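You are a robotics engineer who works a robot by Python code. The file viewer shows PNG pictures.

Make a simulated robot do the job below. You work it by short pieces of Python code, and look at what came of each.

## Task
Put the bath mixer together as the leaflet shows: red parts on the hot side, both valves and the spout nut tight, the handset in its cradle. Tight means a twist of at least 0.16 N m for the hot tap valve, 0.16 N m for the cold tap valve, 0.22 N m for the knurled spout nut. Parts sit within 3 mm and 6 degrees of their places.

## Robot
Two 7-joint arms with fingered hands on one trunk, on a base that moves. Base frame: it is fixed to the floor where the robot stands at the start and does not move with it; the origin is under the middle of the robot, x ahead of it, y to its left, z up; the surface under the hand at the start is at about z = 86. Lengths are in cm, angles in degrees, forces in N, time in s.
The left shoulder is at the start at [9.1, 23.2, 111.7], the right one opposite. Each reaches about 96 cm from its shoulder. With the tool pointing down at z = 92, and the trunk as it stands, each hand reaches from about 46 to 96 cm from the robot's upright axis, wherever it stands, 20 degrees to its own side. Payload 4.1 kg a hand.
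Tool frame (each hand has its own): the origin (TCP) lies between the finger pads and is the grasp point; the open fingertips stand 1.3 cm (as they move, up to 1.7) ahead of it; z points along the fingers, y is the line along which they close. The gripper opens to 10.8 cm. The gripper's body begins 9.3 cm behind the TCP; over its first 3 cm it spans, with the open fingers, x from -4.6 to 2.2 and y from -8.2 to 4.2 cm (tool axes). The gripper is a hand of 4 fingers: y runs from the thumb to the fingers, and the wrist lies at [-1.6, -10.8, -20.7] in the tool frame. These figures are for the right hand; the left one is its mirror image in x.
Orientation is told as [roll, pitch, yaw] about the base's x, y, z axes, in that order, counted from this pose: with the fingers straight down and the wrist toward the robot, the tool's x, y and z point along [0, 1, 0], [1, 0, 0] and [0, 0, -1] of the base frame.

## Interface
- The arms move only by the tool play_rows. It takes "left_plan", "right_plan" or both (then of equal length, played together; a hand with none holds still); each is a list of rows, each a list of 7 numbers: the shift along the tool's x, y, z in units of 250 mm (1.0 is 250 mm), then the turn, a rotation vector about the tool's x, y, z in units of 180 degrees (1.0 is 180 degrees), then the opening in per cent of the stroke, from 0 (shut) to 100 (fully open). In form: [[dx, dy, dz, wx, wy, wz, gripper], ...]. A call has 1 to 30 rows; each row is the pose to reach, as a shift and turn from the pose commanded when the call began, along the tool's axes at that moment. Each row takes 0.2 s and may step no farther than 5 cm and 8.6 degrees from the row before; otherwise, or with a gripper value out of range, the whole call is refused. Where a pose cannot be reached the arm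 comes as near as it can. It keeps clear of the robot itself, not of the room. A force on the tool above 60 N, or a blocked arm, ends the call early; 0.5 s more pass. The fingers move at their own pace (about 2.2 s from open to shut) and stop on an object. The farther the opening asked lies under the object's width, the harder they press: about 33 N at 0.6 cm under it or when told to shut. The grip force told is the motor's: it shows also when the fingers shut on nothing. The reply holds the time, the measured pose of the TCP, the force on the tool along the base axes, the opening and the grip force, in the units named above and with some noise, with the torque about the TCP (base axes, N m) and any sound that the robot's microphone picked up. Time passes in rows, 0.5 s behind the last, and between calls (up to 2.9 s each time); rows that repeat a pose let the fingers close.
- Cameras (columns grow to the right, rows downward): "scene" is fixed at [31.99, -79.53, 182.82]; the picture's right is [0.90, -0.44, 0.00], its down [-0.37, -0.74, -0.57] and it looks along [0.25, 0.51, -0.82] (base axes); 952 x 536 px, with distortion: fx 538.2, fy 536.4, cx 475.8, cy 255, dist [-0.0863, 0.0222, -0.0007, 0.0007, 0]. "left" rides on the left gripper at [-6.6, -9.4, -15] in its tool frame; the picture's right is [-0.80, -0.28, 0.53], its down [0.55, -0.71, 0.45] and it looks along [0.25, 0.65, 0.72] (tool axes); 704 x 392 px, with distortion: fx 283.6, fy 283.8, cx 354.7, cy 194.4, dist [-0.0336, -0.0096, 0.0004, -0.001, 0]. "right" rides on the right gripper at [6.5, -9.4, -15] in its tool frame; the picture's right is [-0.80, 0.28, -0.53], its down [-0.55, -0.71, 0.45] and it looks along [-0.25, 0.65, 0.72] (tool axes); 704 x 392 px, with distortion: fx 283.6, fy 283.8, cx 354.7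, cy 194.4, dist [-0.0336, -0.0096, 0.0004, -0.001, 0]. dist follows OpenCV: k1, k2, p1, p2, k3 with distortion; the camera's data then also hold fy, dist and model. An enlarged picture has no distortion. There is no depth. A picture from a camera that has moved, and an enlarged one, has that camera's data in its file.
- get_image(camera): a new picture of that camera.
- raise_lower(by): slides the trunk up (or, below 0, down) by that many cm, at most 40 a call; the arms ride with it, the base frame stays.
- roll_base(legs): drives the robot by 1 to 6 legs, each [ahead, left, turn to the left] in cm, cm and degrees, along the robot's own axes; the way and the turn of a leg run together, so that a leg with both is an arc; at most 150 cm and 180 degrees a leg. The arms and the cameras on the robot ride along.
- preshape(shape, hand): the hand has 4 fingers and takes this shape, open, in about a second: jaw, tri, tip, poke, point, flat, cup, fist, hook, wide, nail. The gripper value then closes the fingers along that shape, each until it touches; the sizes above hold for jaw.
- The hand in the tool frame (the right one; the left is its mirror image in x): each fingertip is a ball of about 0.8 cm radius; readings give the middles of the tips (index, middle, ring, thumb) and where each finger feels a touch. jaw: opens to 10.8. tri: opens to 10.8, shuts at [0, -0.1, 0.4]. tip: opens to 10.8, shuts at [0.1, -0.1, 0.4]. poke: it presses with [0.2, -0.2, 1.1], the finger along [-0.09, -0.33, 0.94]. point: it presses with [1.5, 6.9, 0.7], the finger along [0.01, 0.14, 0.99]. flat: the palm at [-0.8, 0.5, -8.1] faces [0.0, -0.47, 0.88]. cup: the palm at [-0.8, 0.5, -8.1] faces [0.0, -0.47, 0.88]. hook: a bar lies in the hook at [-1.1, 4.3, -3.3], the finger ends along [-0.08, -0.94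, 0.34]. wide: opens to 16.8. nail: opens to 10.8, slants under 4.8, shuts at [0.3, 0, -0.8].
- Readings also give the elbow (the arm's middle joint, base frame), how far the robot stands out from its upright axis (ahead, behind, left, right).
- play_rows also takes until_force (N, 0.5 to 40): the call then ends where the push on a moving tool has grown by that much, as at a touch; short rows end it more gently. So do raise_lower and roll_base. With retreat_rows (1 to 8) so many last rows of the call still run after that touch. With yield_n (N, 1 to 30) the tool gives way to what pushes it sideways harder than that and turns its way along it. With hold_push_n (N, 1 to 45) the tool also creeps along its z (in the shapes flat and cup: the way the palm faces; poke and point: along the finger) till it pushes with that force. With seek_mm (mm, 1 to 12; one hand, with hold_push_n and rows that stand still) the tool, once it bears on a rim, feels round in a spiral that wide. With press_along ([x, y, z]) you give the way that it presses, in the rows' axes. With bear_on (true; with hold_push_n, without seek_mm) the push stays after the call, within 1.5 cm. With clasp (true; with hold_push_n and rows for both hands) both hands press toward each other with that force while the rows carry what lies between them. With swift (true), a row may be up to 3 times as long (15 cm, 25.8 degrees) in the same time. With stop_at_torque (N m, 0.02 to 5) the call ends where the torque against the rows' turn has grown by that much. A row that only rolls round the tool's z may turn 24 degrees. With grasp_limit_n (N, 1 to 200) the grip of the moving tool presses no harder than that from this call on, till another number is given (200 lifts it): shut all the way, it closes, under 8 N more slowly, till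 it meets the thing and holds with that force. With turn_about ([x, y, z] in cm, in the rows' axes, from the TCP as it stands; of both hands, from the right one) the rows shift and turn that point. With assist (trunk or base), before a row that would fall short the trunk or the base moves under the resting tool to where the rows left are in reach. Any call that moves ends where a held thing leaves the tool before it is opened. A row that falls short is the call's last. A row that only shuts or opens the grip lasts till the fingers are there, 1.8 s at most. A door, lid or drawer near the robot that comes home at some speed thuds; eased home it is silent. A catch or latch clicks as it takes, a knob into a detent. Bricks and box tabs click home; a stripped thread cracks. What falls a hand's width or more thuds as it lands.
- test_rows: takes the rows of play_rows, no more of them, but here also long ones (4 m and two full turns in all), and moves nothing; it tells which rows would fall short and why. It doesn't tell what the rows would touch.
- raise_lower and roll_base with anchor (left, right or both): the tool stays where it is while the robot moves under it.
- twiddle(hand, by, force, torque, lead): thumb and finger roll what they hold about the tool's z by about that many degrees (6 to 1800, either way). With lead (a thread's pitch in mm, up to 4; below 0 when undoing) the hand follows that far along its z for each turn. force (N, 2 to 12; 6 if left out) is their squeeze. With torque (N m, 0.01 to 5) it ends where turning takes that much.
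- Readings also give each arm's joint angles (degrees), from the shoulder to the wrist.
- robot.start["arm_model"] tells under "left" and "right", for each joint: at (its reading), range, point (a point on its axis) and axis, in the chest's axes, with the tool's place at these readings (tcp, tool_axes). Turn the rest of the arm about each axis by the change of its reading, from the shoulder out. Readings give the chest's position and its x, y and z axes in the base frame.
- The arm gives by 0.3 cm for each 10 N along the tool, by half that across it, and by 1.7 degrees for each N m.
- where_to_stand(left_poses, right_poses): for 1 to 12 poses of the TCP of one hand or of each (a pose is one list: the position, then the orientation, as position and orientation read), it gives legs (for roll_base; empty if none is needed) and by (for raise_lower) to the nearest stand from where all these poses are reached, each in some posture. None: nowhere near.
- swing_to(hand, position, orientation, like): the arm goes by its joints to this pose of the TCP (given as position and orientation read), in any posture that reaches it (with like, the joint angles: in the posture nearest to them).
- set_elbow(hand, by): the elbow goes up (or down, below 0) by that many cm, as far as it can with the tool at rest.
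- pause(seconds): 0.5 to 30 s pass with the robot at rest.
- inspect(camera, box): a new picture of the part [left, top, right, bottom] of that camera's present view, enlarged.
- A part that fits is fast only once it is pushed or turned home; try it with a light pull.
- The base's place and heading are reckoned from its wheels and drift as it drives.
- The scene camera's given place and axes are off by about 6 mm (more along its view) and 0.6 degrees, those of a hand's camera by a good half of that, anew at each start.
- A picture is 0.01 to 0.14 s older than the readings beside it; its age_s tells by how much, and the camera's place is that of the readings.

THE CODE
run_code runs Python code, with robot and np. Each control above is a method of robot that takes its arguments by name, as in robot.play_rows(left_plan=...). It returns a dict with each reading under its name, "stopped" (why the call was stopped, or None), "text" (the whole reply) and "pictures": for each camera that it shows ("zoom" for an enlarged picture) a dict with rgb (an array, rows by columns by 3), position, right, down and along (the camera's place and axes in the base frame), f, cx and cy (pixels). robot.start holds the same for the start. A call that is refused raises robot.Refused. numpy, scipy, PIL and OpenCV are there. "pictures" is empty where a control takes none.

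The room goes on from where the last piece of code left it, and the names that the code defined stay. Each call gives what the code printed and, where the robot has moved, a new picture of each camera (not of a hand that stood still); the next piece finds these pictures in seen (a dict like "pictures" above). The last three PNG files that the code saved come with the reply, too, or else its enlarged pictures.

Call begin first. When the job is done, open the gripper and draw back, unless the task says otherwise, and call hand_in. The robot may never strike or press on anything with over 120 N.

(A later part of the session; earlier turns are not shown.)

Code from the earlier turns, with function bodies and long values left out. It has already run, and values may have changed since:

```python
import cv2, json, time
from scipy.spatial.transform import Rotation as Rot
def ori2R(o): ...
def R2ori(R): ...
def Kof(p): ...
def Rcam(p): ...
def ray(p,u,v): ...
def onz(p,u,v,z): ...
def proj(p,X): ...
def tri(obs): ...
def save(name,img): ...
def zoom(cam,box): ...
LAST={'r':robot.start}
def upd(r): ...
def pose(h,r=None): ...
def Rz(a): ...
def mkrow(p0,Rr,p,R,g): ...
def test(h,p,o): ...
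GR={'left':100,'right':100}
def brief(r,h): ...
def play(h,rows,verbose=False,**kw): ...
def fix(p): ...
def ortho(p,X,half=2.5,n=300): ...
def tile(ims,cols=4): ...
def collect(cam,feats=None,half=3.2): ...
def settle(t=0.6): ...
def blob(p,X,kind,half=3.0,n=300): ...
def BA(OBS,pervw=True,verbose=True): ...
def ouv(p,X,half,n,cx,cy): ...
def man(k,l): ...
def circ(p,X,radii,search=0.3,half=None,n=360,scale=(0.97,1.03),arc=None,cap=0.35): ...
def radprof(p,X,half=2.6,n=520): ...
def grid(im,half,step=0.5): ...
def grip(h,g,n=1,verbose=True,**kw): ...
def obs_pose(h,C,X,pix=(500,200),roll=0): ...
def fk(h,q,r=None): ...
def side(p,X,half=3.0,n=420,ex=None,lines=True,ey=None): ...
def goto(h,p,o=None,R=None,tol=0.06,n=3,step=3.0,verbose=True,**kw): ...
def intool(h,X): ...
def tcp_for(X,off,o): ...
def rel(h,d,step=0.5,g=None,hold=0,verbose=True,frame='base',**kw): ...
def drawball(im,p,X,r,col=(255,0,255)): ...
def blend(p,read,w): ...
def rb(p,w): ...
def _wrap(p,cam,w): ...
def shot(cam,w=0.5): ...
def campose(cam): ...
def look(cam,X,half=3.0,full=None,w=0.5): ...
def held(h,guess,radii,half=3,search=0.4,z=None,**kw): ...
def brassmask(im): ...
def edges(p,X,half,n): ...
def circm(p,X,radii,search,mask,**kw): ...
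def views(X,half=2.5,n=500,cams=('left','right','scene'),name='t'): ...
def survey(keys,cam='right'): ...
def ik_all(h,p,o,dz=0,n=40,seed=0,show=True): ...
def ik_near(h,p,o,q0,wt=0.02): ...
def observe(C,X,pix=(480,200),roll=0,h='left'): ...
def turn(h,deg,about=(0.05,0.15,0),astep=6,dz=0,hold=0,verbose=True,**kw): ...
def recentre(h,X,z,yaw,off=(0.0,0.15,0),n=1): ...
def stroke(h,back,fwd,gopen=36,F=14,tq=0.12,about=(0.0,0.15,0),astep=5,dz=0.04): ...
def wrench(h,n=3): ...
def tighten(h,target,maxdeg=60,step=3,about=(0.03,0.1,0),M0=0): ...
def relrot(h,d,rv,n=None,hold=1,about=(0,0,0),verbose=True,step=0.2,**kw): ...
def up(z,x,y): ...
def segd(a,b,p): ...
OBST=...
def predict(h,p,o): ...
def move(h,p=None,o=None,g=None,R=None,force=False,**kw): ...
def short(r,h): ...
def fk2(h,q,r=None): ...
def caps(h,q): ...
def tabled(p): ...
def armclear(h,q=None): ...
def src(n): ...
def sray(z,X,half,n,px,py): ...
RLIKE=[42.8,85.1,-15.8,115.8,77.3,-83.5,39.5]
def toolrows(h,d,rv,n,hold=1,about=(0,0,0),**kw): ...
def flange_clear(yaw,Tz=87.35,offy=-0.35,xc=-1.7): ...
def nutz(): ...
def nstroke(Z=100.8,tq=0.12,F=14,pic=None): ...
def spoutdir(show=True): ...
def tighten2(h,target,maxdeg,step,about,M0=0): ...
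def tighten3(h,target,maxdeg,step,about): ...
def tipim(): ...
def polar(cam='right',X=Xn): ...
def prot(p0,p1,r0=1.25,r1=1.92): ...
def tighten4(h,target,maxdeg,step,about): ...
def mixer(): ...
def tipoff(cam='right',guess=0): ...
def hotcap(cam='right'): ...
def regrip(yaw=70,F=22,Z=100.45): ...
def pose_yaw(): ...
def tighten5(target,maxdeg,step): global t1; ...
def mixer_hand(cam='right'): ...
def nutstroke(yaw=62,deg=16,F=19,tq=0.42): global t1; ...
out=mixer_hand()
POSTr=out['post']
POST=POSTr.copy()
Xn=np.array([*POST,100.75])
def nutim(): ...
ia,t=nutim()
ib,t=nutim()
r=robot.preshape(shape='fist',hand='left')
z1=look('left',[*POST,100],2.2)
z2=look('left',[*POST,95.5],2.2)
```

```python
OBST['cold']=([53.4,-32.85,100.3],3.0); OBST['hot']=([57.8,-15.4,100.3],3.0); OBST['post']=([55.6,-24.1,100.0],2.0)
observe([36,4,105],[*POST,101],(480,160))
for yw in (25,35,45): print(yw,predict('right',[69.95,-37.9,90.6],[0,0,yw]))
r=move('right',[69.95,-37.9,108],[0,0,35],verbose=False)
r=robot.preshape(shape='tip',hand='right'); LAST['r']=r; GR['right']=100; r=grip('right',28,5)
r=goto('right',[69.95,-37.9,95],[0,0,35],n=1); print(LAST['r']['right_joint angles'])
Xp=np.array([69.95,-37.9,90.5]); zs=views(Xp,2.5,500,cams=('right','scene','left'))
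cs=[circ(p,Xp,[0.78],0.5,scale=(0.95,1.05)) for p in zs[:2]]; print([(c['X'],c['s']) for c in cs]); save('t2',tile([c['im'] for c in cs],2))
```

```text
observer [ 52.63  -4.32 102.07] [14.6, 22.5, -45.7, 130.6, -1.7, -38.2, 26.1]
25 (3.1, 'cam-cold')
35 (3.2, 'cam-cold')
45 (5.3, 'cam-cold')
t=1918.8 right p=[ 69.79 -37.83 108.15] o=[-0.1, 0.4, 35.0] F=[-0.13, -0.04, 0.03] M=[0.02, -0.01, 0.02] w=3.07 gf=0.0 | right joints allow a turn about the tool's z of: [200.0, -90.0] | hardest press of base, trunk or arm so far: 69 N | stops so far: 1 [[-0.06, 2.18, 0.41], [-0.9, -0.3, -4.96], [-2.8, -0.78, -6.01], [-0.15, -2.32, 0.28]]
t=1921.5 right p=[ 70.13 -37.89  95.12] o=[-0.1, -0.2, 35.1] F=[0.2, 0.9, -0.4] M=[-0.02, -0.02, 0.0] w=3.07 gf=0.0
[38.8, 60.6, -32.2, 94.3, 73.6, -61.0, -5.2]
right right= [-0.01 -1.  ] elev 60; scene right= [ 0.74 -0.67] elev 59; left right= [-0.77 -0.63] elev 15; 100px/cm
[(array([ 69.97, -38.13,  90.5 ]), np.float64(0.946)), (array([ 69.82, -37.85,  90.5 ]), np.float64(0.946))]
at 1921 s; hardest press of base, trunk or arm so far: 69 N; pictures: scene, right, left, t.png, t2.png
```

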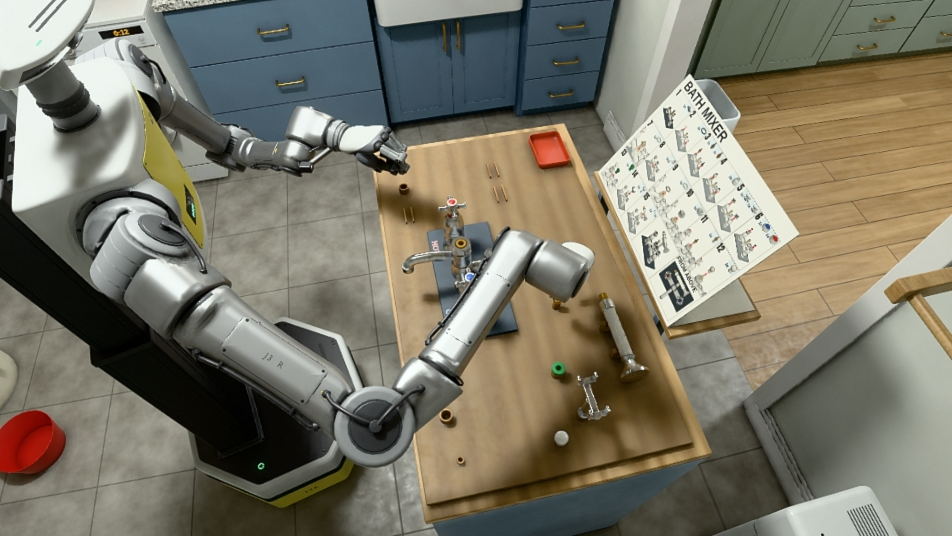

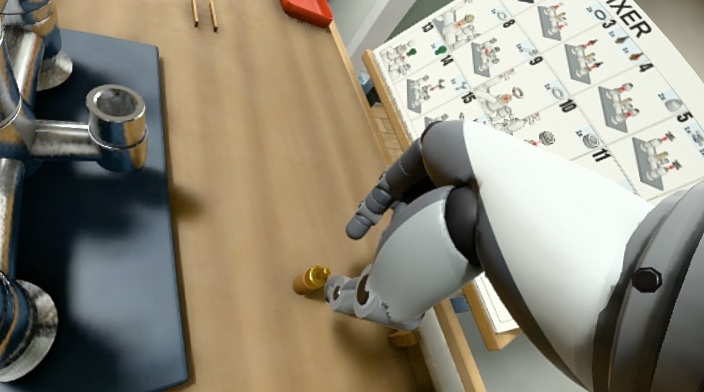

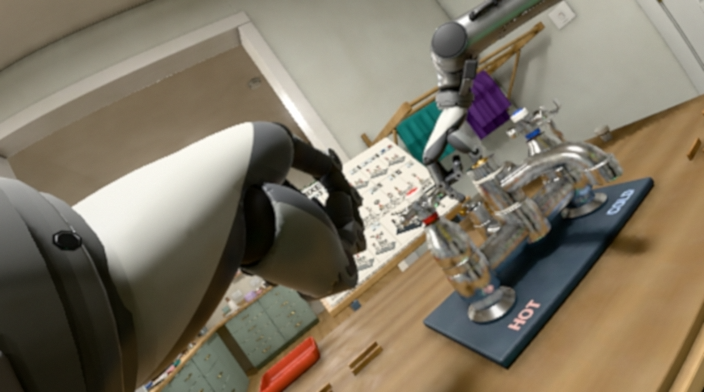

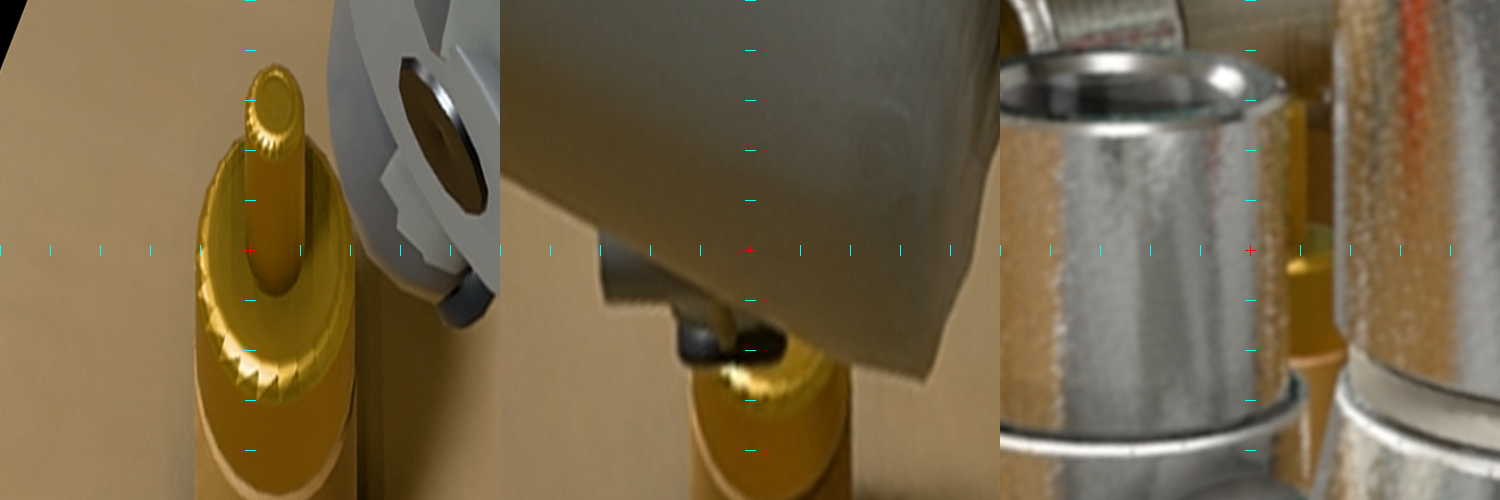

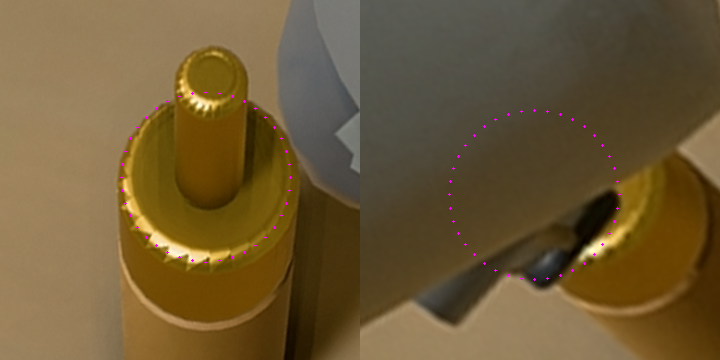

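```python
o=[0,0,45]; Xp=np.array([69.97,-38.16,90.5])
r=goto('right',tcp_for([69.97,-38.16,93],(0.0,-0.06,0),o),o,n=0,step=1,verbose=False)
r=goto('right',tcp_for([69.97,-38.16,90.68],(0.0,-0.06,0),o),o,n=1,step=0.4,until_force=3)
z=look('right',Xp,3,w=1); c=circ(z,Xp,[0.78],0.4,scale=(0.97,1.03)); print(intool('right',c['X']),c['s'],LAST['r']['right_fingertips'])
save('t',tile([z['rgb'],cv2.resize(c['im'],(704,z['rgb'].shape[0]))],2))
```

```text
CLEARANCE right (4.9, 'cam-cold')
CLEARANCE right (5.0, 'cam-cold')
t=1925.4 right p=[ 69.99 -38.37  90.58] o=[0.1, 0.2, 45.1] F=[0.5, 0.0, 0.3] M=[-0.01, -0.02, -0.01] w=3.07 gf=0.2
[0.16 0.11 0.08] 0.985 [[-0.06, 2.18, 0.41], [-0.9, -0.3, -4.96], [-2.8, -0.78, -6.01], [-0.1, -2.34, 0.29]]
at 1925 s; hardest press of base, trunk or arm so far: 69 N; pictures: scene, right, t.png
```

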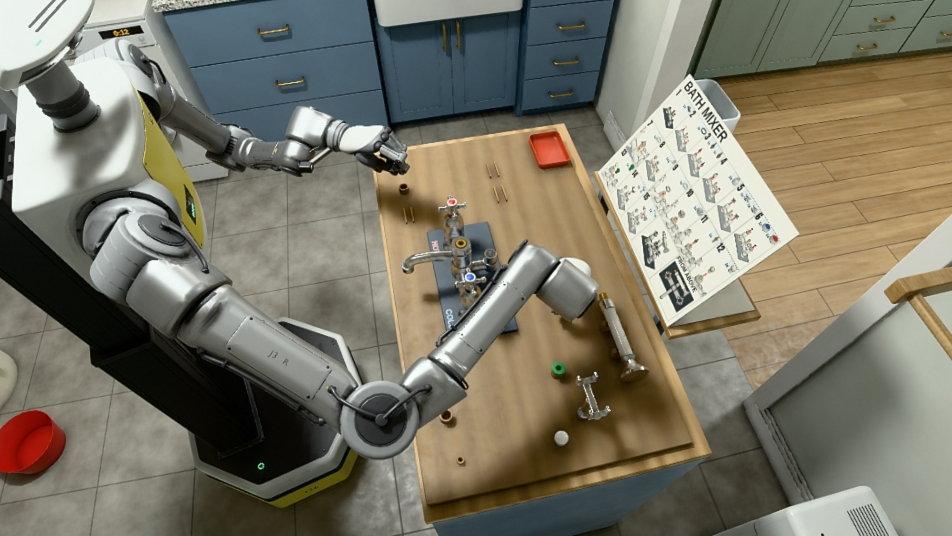

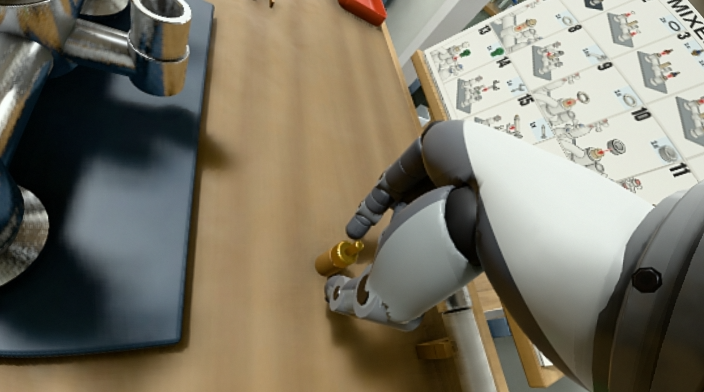

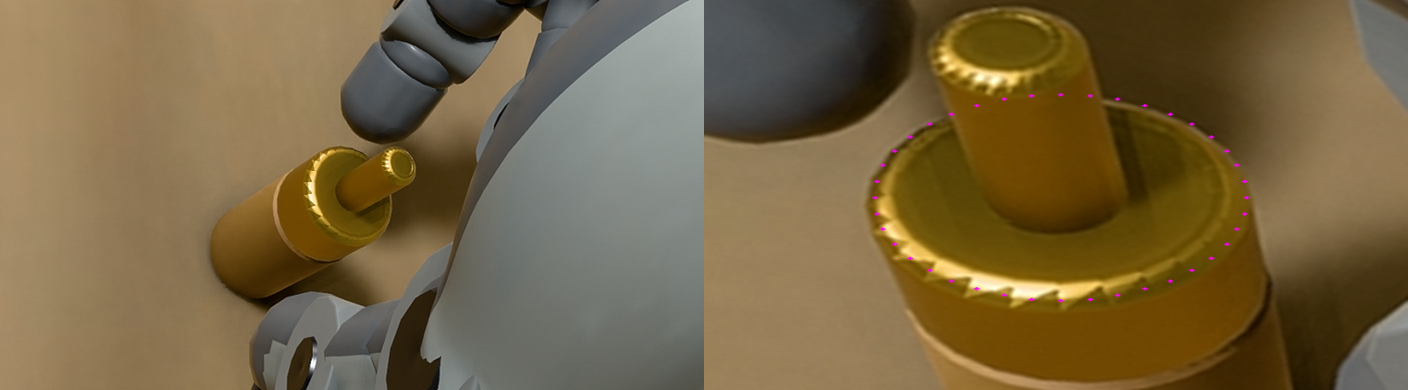

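```python
r=rel('right',[0.16,0.17,-0.05],step=0.1,frame='tool',hold=2,until_force=3)
z=look('right',Xp,3,w=1); c=circ(z,Xp,[0.78],0.4,scale=(0.97,1.03)); t=intool('right',c['X']); print(t)
if abs(t[0])>0.08 or abs(t[1]+0.06)>0.12: r=rel('right',[t[0],t[1]+0.06,0],step=0.1,frame='tool',hold=2)
r=grip('right',0,9,grasp_limit_n=7); Zg=pose('right')[0][2]
r=rel('right',[0,0,3.6],step=0.2,until_force=4,hold=2)
P=pose('right')[0]; zs=views(P+[0,0,-0.8],2.8,500,cams=('right','scene','left'))
c=held('right',[0,-0.05,Zg-90.5],[0.78]); print(c['t'],c['s']); PT=c['t']
```

```text
t=1926.6 right p=[ 69.88 -38.08  90.73] o=[0.1, 0.2, 45.2] F=[-0.32, 0.26, -0.23] M=[0.0, -0.03, -0.02] w=3.07 gf=0.0
[-0.15  0.07  0.23]
t=1927.7 right p=[ 70.2  -38.12  90.57] o=[0.2, 0.2, 45.0] F=[0.15, 0.51, 0.16] M=[-0.02, 0.02, 0.0] w=3.07 gf=0.1
t=1930.3 right p=[ 70.2  -38.12  90.56] o=[0.2, 0.2, 45.0] F=[0.07, 0.07, -0.1] M=[-0.02, -0.04, -0.03] w=1.02 gf=7.3 | right joints allow a turn about the tool's z of: [130.0, -70.0] | hardest press of base, trunk or arm so far: 69 N | stops so far: 1 | right_touch: [[0.14, 0.6, 0.38], -, -, [0.07, -0.98, 0.31]] [[0.16, 1.1, 0.38], [-0.88, -0.23, -6.29], [-2.71, -0.38, -7.12], [0.02, -1.66, 0.24]]
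t=1934.5 right p=[ 70.23 -38.02  94.2 ] o=[0.2, 0.2, 45.0] F=[-0.21, -0.35, -0.1] M=[0.0, 0.0, 0.01] w=1.02 gf=6.8 | right_touch: [[0.11, 0.6, 0.35], -, -, [0.09, -0.93, 0.38]]
right right= [ 0.16 -0.99] elev 55; scene right= [ 0.74 -0.68] elev 58; left right= [-0.77 -0.63] elev 12; 89px/cm
[ 0.19 -0.14  0.06] 0.962
at 1935 s; hardest press of base, trunk or arm so far: 69 N; pictures: scene, right, t.png
```

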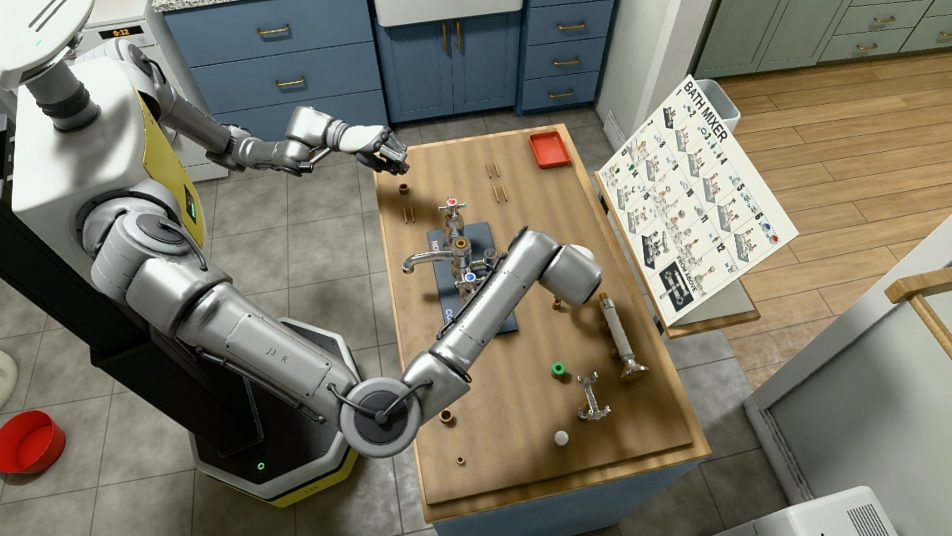

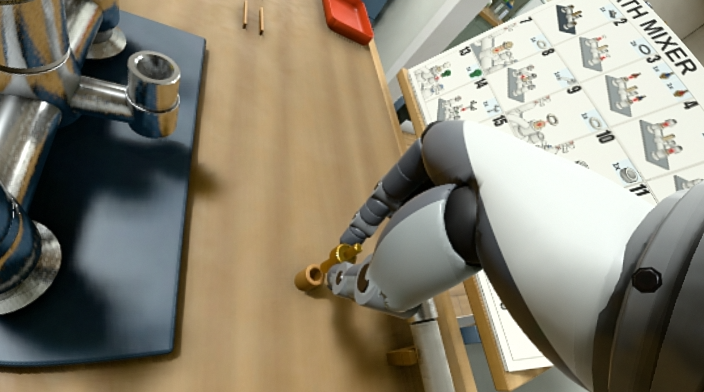

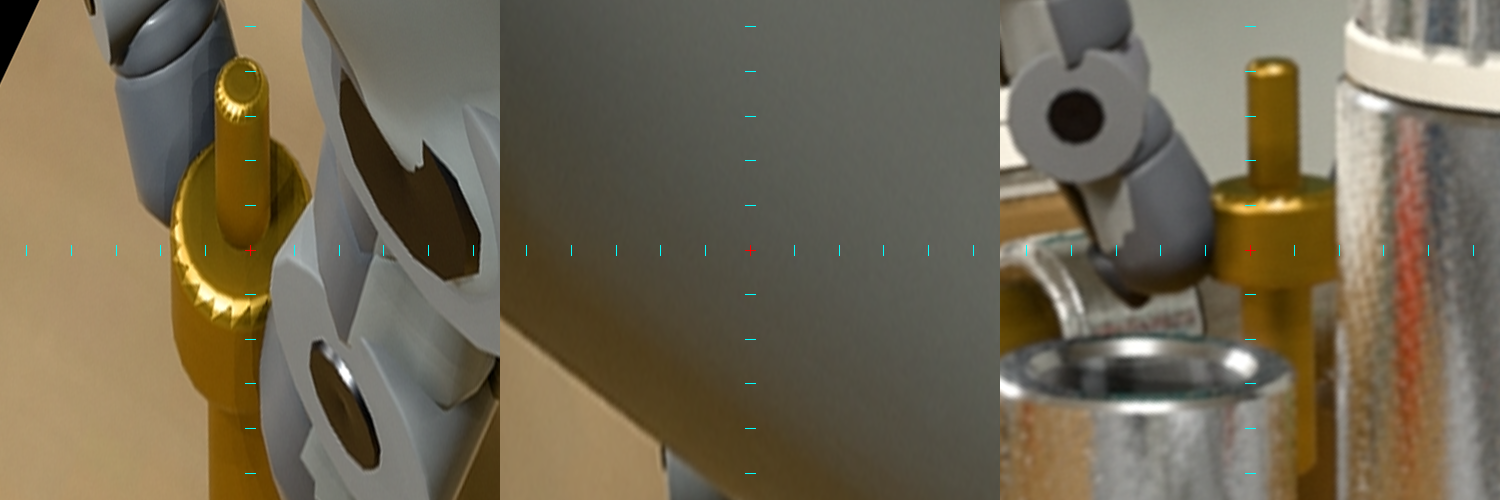

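```python
r=rel('right',[0,0,15],step=1.5,verbose=False)
o=[0,0,30]
r=move('right',tcp_for([*POST,109],(0.13,-0.15,0),o),o,step=2,verbose=False)
r=goto('right',tcp_for([*POST,104.7],(0.13,-0.15,0),o),o,n=1,step=0.8); print(armclear('right'))
zs=views([*POST,102.2],3.2,500)
```

```text
t=1942.3 right p=[ 55.73 -24.09 104.95] o=[0.1, -0.1, 30.0] F=[0.1, -0.2, -0.6] M=[-0.02, 0.0, -0.04] w=1.02 gf=6.9
(13.6, 'elbow-table')
left right= [-0.82 -0.58] elev 5; right right= [-0.1  -0.99] elev 58; scene right= [ 0.92 -0.39] elev 53; 78px/cm
at 1942 s; hardest press of base, trunk or arm so far: 69 N; pictures: scene, right, t.png
```

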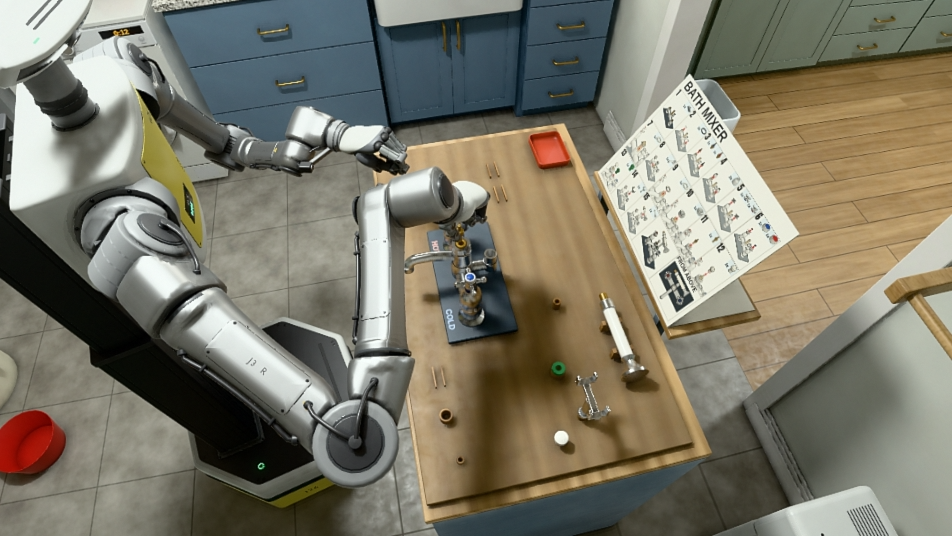

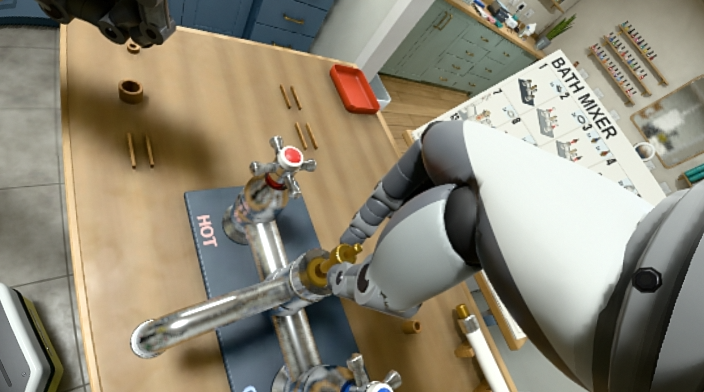

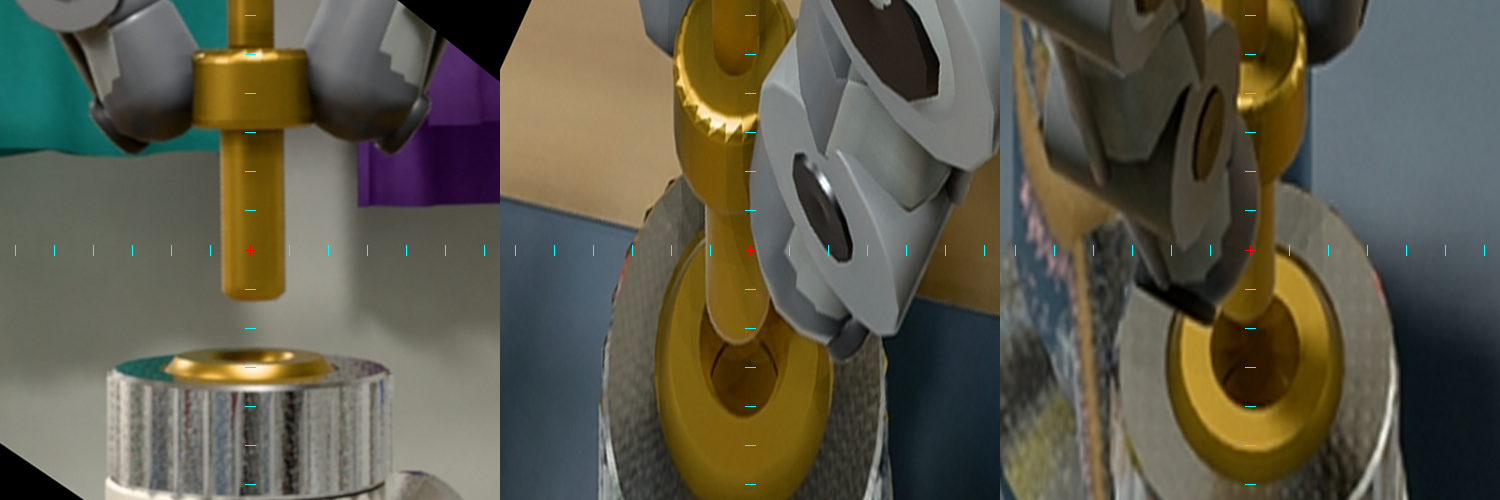

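```python
r=rel('right',[0.12,-0.095,-0.5],step=0.12,hold=2)
r=rel('right',[0,0,-1.4],step=0.06,until_force=3,hold=1)
zs=views([*POST,101.8],3.2,500)
```

```text
t=1943.8 right p=[ 55.89 -24.06 104.28] o=[0.0, -0.1, 30.1] F=[0.4, -0.01, -0.37] M=[-0.03, 0.0, -0.01] w=1.02 gf=7.3 | right_touch: [[0.03, 0.56, 0.42], -, -, [0.2, -1.05, 0.38]]
t=1949.3 right p=[ 55.92 -24.21 102.92] o=[0.0, -0.1, 30.1] F=[-0.6, -0.1, -0.6] M=[0.0, 0.02, 0.02] w=1.02 gf=6.5 | right_touch: [[0.1, 0.65, 0.35], -, -, [0.09, -0.96, 0.23]]
left right= [-0.82 -0.58] elev 5; right right= [-0.09 -1.  ] elev 56; scene right= [ 0.92 -0.39] elev 53; 78px/cm
at 1949 s; hardest press of base, trunk or arm so far: 69 N; pictures: scene, right, t.png
```

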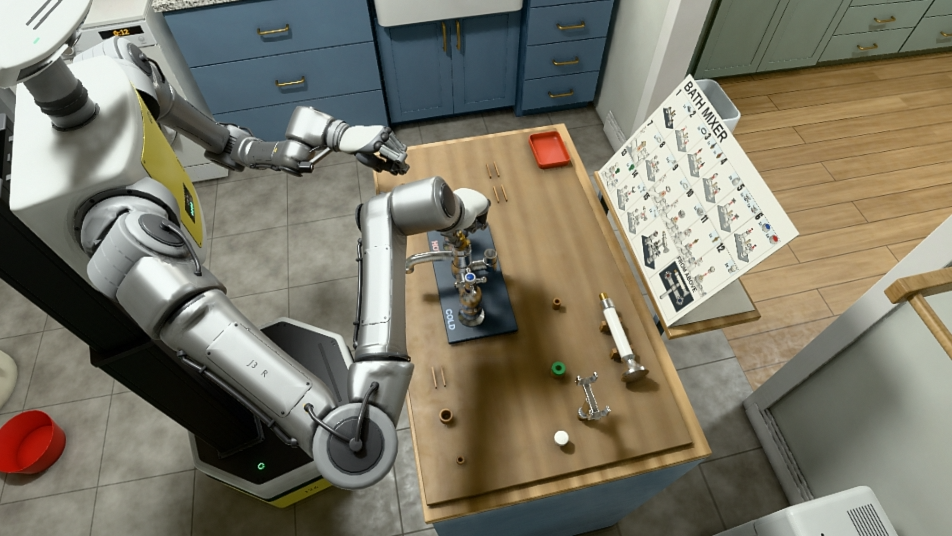

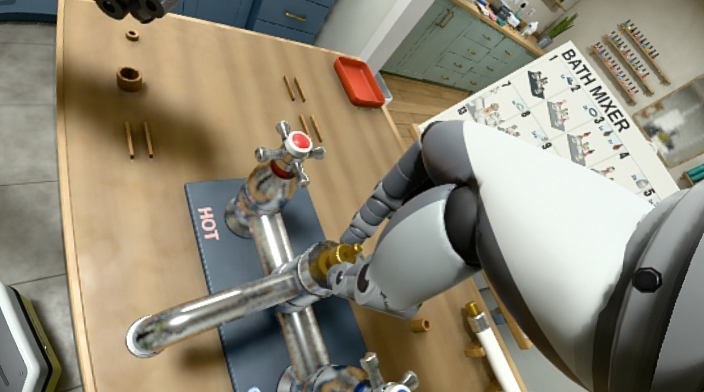

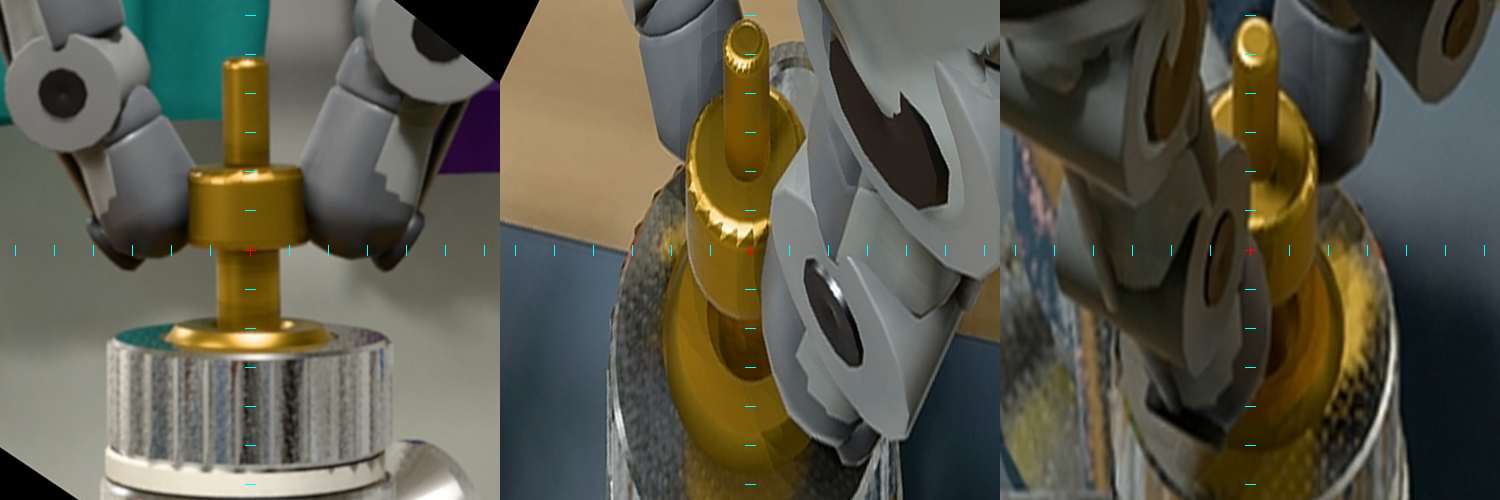

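```python
r=rel('right',[0,0,-0.85],step=0.05,until_force=3,hold=1); print([l for l in r['text'].split('\n') if 'heard' in l])
z=look('left',[*POST,101.8],3.2); ima=side(z,[*POST,101.8],2.5,500)
r=grip('right',24,5); print([l for l in r['text'].split('\n') if 'heard' in l])
z=look('left',[*POST,101.8],3.2); imb=side(z,[*POST,101.8],2.5,500); save('t',tile([ima,imb],2))
```

```text
t=1953.4 right p=[ 55.88 -24.07 102.2 ] o=[0.0, -0.1, 30.1] F=[-0.1, -0.3, 0.1] M=[-0.03, -0.02, 0.01] w=1.02 gf=6.8 | right_touch: [[0.05, 0.56, 0.33], -, -, [0.21, -1.01, 0.3]]
[]
t=1955.6 right p=[ 55.87 -24.06 102.21] o=[0.0, -0.1, 30.1] F=[-0.01, 0.08, -0.09] M=[-0.01, 0.02, -0.04] w=2.92 gf=0.0 | right joints allow a turn about the tool's z of: [110.0, -220.0] | hardest press of base, trunk or arm so far: 69 N | stops so far: 1 [[0.0, 2.1, 0.45], [-1.01, -0.36, -5.06], [-2.72, -0.8, -6.01], [-0.03, -2.09, 0.31]]
[]
at 1956 s; hardest press of base, trunk or arm so far: 69 N; pictures: scene, right, t.png
```

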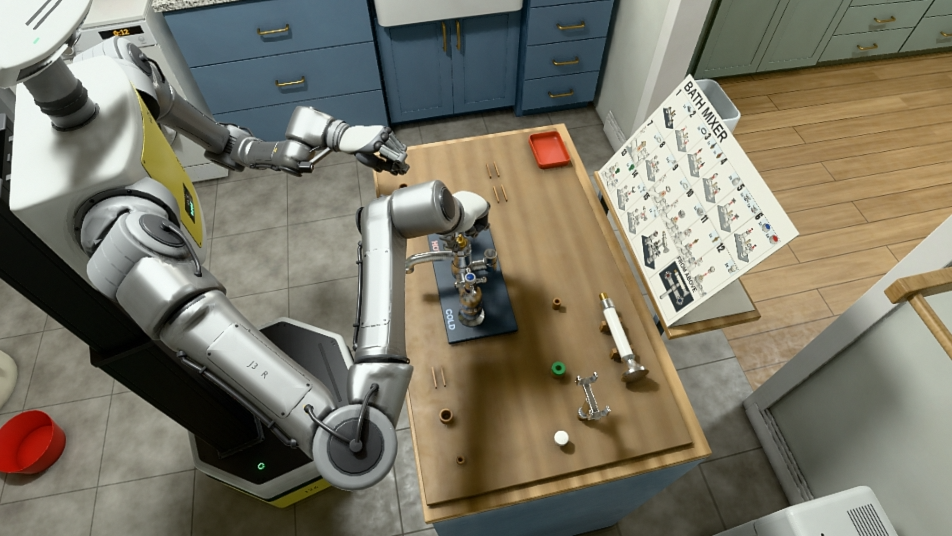

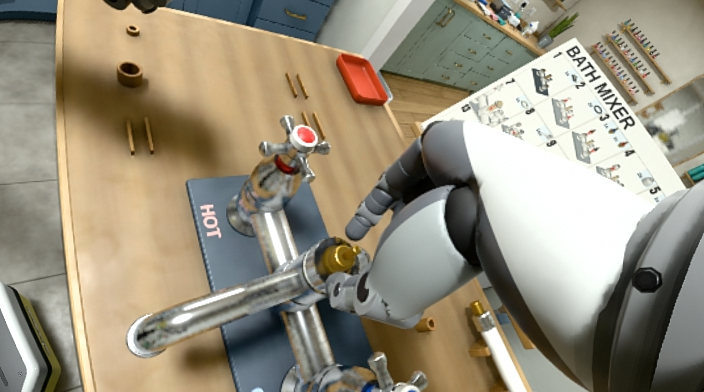

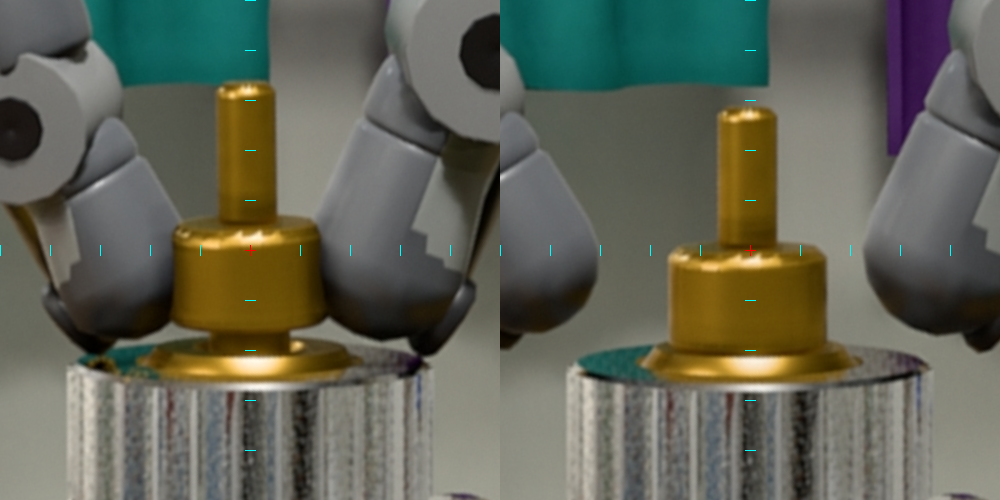

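```python
r=rel('right',[0,0,9],step=1,until_force=3,verbose=False)
OBST['post']=([55.6,-24.1,101.5],2.2)
def tilted(yaw,t): return ori2R([0,0,yaw])@Rot.from_rotvec([0,np.radians(-t),0]).as_matrix()
for yw,t in ((76,25),(66,25),(56,28)):
    q,e=ik_near('right',np.array([56.4,-62,89.4]),R2ori(tilted(yw,t)),RLIKE)[:2]; print(yw,t,np.round(q),round(e,2),armclear('right',q))
r=move('right',[54,-55,112],[0,0,45],verbose=False); print(r['right_joint angles'])
Rk=tilted(68,25)
r=move('right',[54,-62,106],R=Rk,verbose=False); print(r['right_joint angles'],armclear('right'))
r=grip('right',36,3,verbose=False)
Xk=np.array([56.4,-61.99,89.0]); zs=views(Xk,2.5,500,cams=('right','scene','left'))
```

```text
76 25 [ 10.  62.   7.  80.  95. -76. -95.] 0.0 (7.0, 'cam-table')
66 25 [  5.  63.   6.  87.  92. -66. -83.] 0.0 (6.5, 'cam-table')
56 28 [ -1.  67.   2.  94.  86. -51. -69.] 0.0 (5.8, 'cam-table')
[15.6, 91.4, -0.8, 98.0, 113.6, -72.0, -32.8]
[-2.3, 83.1, 14.7, 96.1, 109.3, -66.9, -75.1] (22.5, 'wrist-cradle')
right right= [ 0.21 -0.98] elev 57; scene right= [ 0.58 -0.81] elev 72; left right= [-0.95 -0.3 ] elev 13; 100px/cm
at 1965 s; hardest press of base, trunk or arm so far: 69 N; pictures: scene, right, t.png
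```

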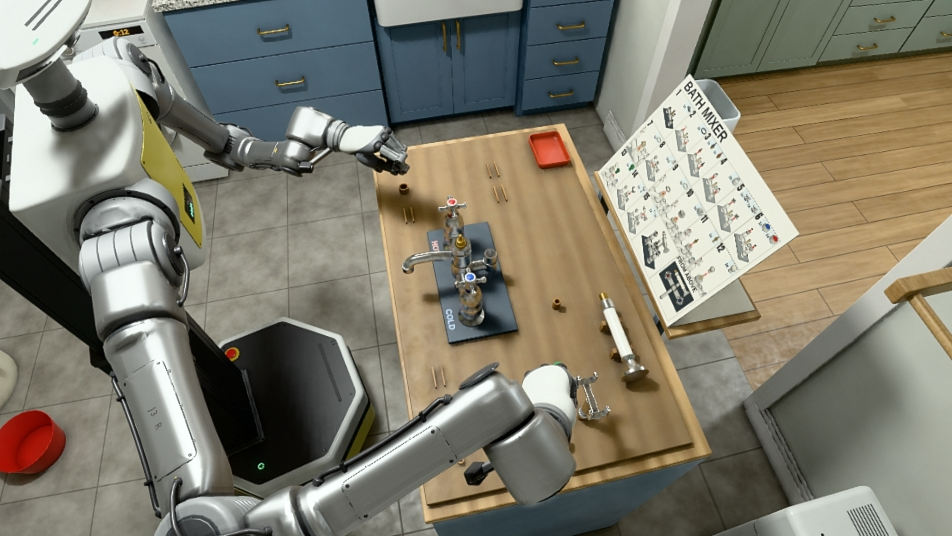

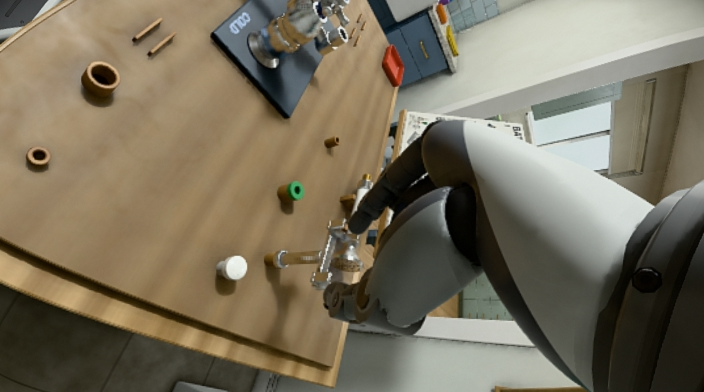

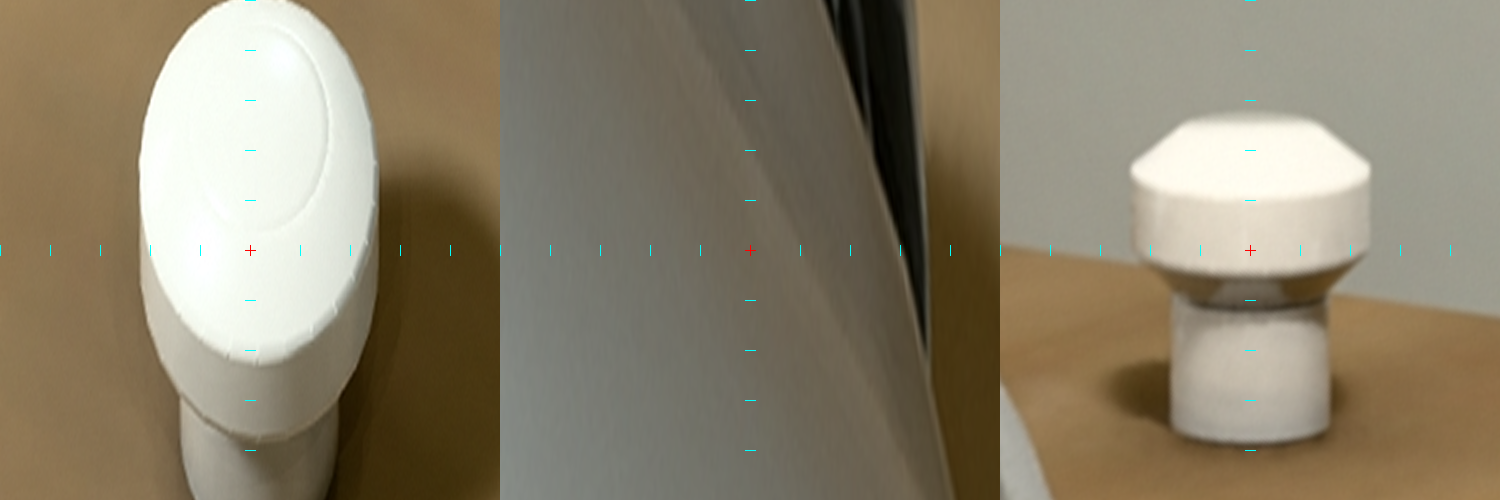

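```python
Xk=np.array([56.42,-62.07,89.4]); BO=np.array([0.0,-0.07,0.35]); Tk=Xk-Rk@BO
r=move('right',Tk-Rk[:,2]*10,R=Rk,verbose=False)
r=goto('right',Tk-Rk[:,2]*2.5,R=Rk,n=0,step=1,until_force=3); print(armclear('right'))
r=goto('right',Tk,R=Rk,n=1,step=0.4,until_force=3)
Xk2=np.array([56.42,-62.07,89.78]); z=look('right',Xk2,3,w=1); c=circ(z,Xk2,[1.19],0.4); print(c['X'],c['s'],intool('right',c['X']-[0,0,0.38]),LAST['r']['right_fingertips'])
zl=look('left',Xk+[1,0,4],8); save('t2',side(zl,Xk+[1,0,4],7,700))
zs=views(Xk,2.5,500,cams=('right','left'))
```

```text
t=1970.0 right p=[ 55.23 -61.49  91.92] o=[-24.9, 0.1, 68.4] F=[0.4, 0.7, -0.3] M=[0.0, -0.03, 0.01] w=3.98 gf=0.0
(9.5, 'cam-table')
t=1973.2 right p=[ 56.34 -62.05  89.79] o=[-24.9, 0.0, 67.7] F=[-0.2, 0.2, 1.4] M=[0.03, 0.0, 0.05] w=3.98 gf=0.1
[ 56.55 -62.16  89.78] 1.0070000000000001 [-0.05 -0.02  0.46] [[0.02, 2.7, 0.33], [-1.01, -0.36, -5.06], [-2.72, -0.8, -6.01], [-0.25, -2.65, 0.32]]
right right= [ 0.24 -0.97] elev 36; left right= [-0.95 -0.3 ] elev 13; 100px/cm
at 1973 s; hardest press of base, trunk or arm so far: 69 N; pictures: scene, right, t2.png, t.png
```

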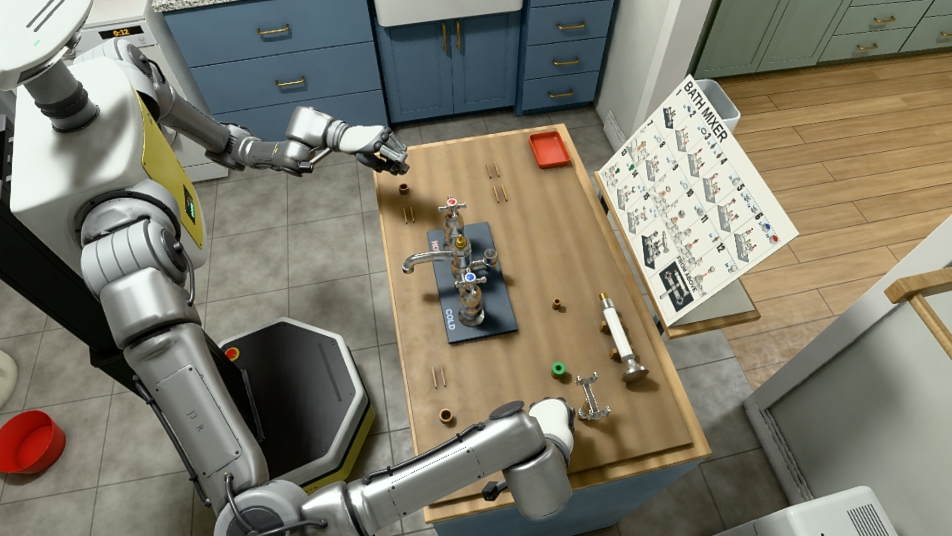

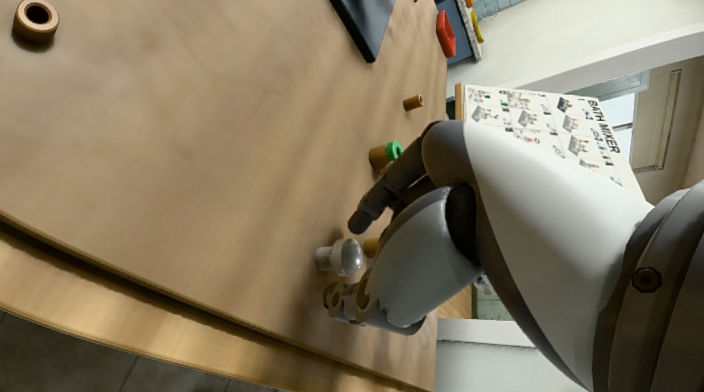

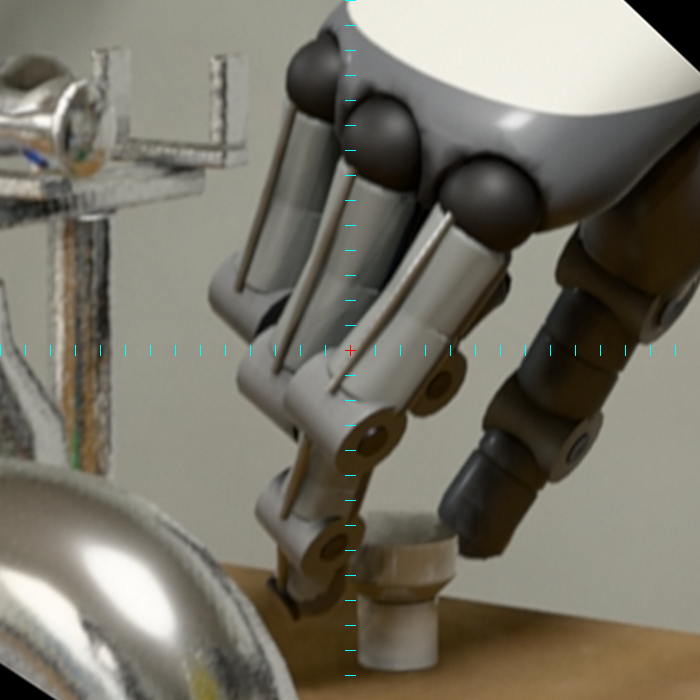

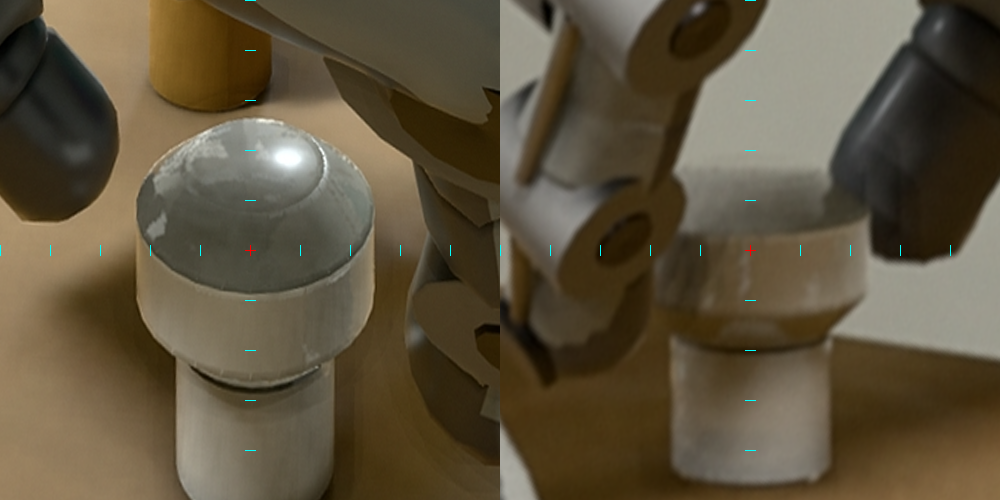

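```python
r=rel('right',[0,0,-0.08],hold=1,verbose=False)
r=grip('right',0,9,grasp_limit_n=8)
r=rel('right',[0,0,1.5],step=0.25,hold=1)
r=rel('right',[0,0,-4],step=0.5,frame='tool',hold=2)
P,Rr=pose('right'); zs=views(P+[0,0,-1],2.5,500,cams=('right','left'))
```

```text
t=1977.2 right p=[ 56.18 -62.04  89.64] o=[-24.9, 0.0, 67.8] F=[-0.11, -0.07, 0.15] M=[0.0, 0.03, 0.01] w=2.16 gf=8.6 | right joints allow a turn about the tool's z of: [310.0, -140.0] | hardest press of base, trunk or arm so far: 69 N | stops so far: 1 | right_touch: [[0.06, 1.11, 0.37], -, -, [-0.18, -1.27, 0.33]] [[-0.05, 1.62, 0.41], [-0.88, -0.25, -6.39], [-2.75, -0.42, -7.15], [-0.15, -1.94, 0.37]]
t=1979.1 right p=[ 56.28 -61.8   91.15] o=[-24.9, 0.0, 67.8] F=[0.0, 0.5, -0.8] M=[0.03, 0.0, 0.02] w=2.16 gf=8.0 | right_touch: [[0.14, 1.17, 0.41], -, -, [-0.11, -1.23, 0.29]]
t=1981.6 right p=[ 54.66 -61.24  94.77] o=[-24.9, 0.0, 67.8] F=[0.09, -0.03, -0.15] M=[-0.01, -0.01, 0.02] w=2.16 gf=8.4 | right_touch: [[0.04, 1.08, 0.43], -, -, [-0.13, -1.35, 0.31]]
right right= [ 0.25 -0.97] elev 38; left right= [-0.96 -0.28] elev 9; 100px/cm
at 1982 s; hardest press of base, trunk or arm so far: 69 N; pictures: scene, right, t.png
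```

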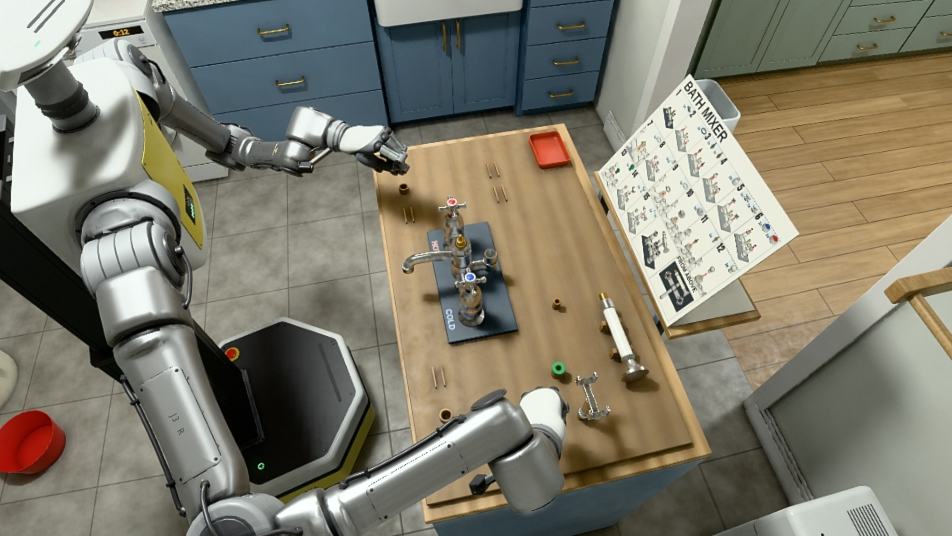

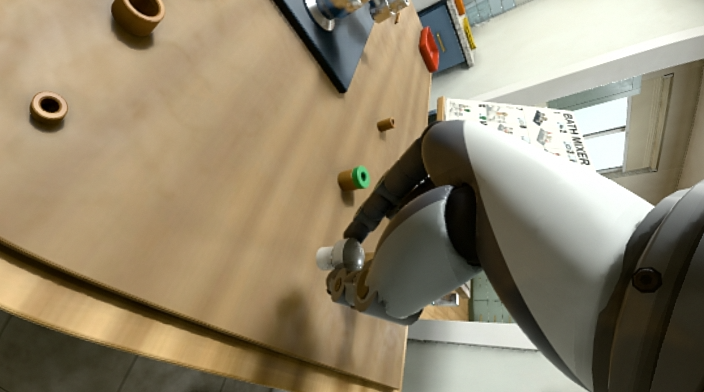

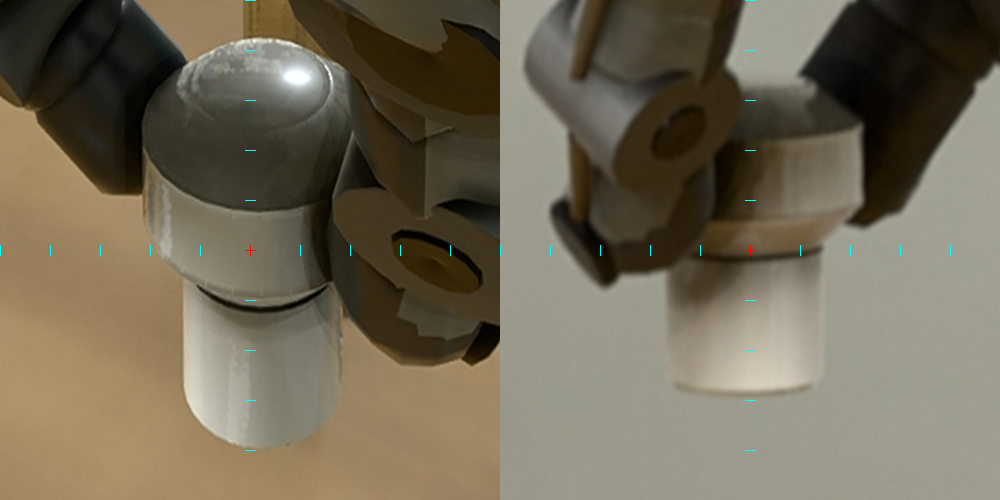

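```python
KO=pose('right')[1].T@np.array([0.08,-0.11,-2.35])
r=rel('right',[-2,1,16],step=1.5,verbose=False)
Rk2=tilted(35,25); Tq=np.array([*POST,103.9])-Rk2@KO; print(Tq,predict('right',Tq,R2ori(Rk2)),test('right',Tq,R2ori(Rk2))[:50])
r=move('right',Tq+[0,0,4.5],R=Rk2,step=2,verbose=False); print(r['right_joint angles'],armclear('right'))
r=goto('right',Tq,R=Rk2,n=1,step=0.8)
zs=views([*POST,103.8],2.8,500)
```

```text
[ 55.54 -23.96 106.25] (1.2, 'elbow-table') every row is in reach
[48.5, 64.1, -39.2, 143.2, 45.9, -92.5, 33.5] (14.6, 'elbow-table')
t=1992.6 right p=[ 55.36 -23.9  106.31] o=[-24.8, 0.4, 35.2] F=[-0.8, 0.1, -0.4] M=[0.01, 0.02, 0.0] w=2.16 gf=8.0
left right= [-0.82 -0.57] elev 2; right right= [-0.33 -0.94] elev 41; scene right= [ 0.92 -0.39] elev 53; 89px/cm
at 1993 s; hardest press of base, trunk or arm so far: 69 N; pictures: scene, right, t.png
```

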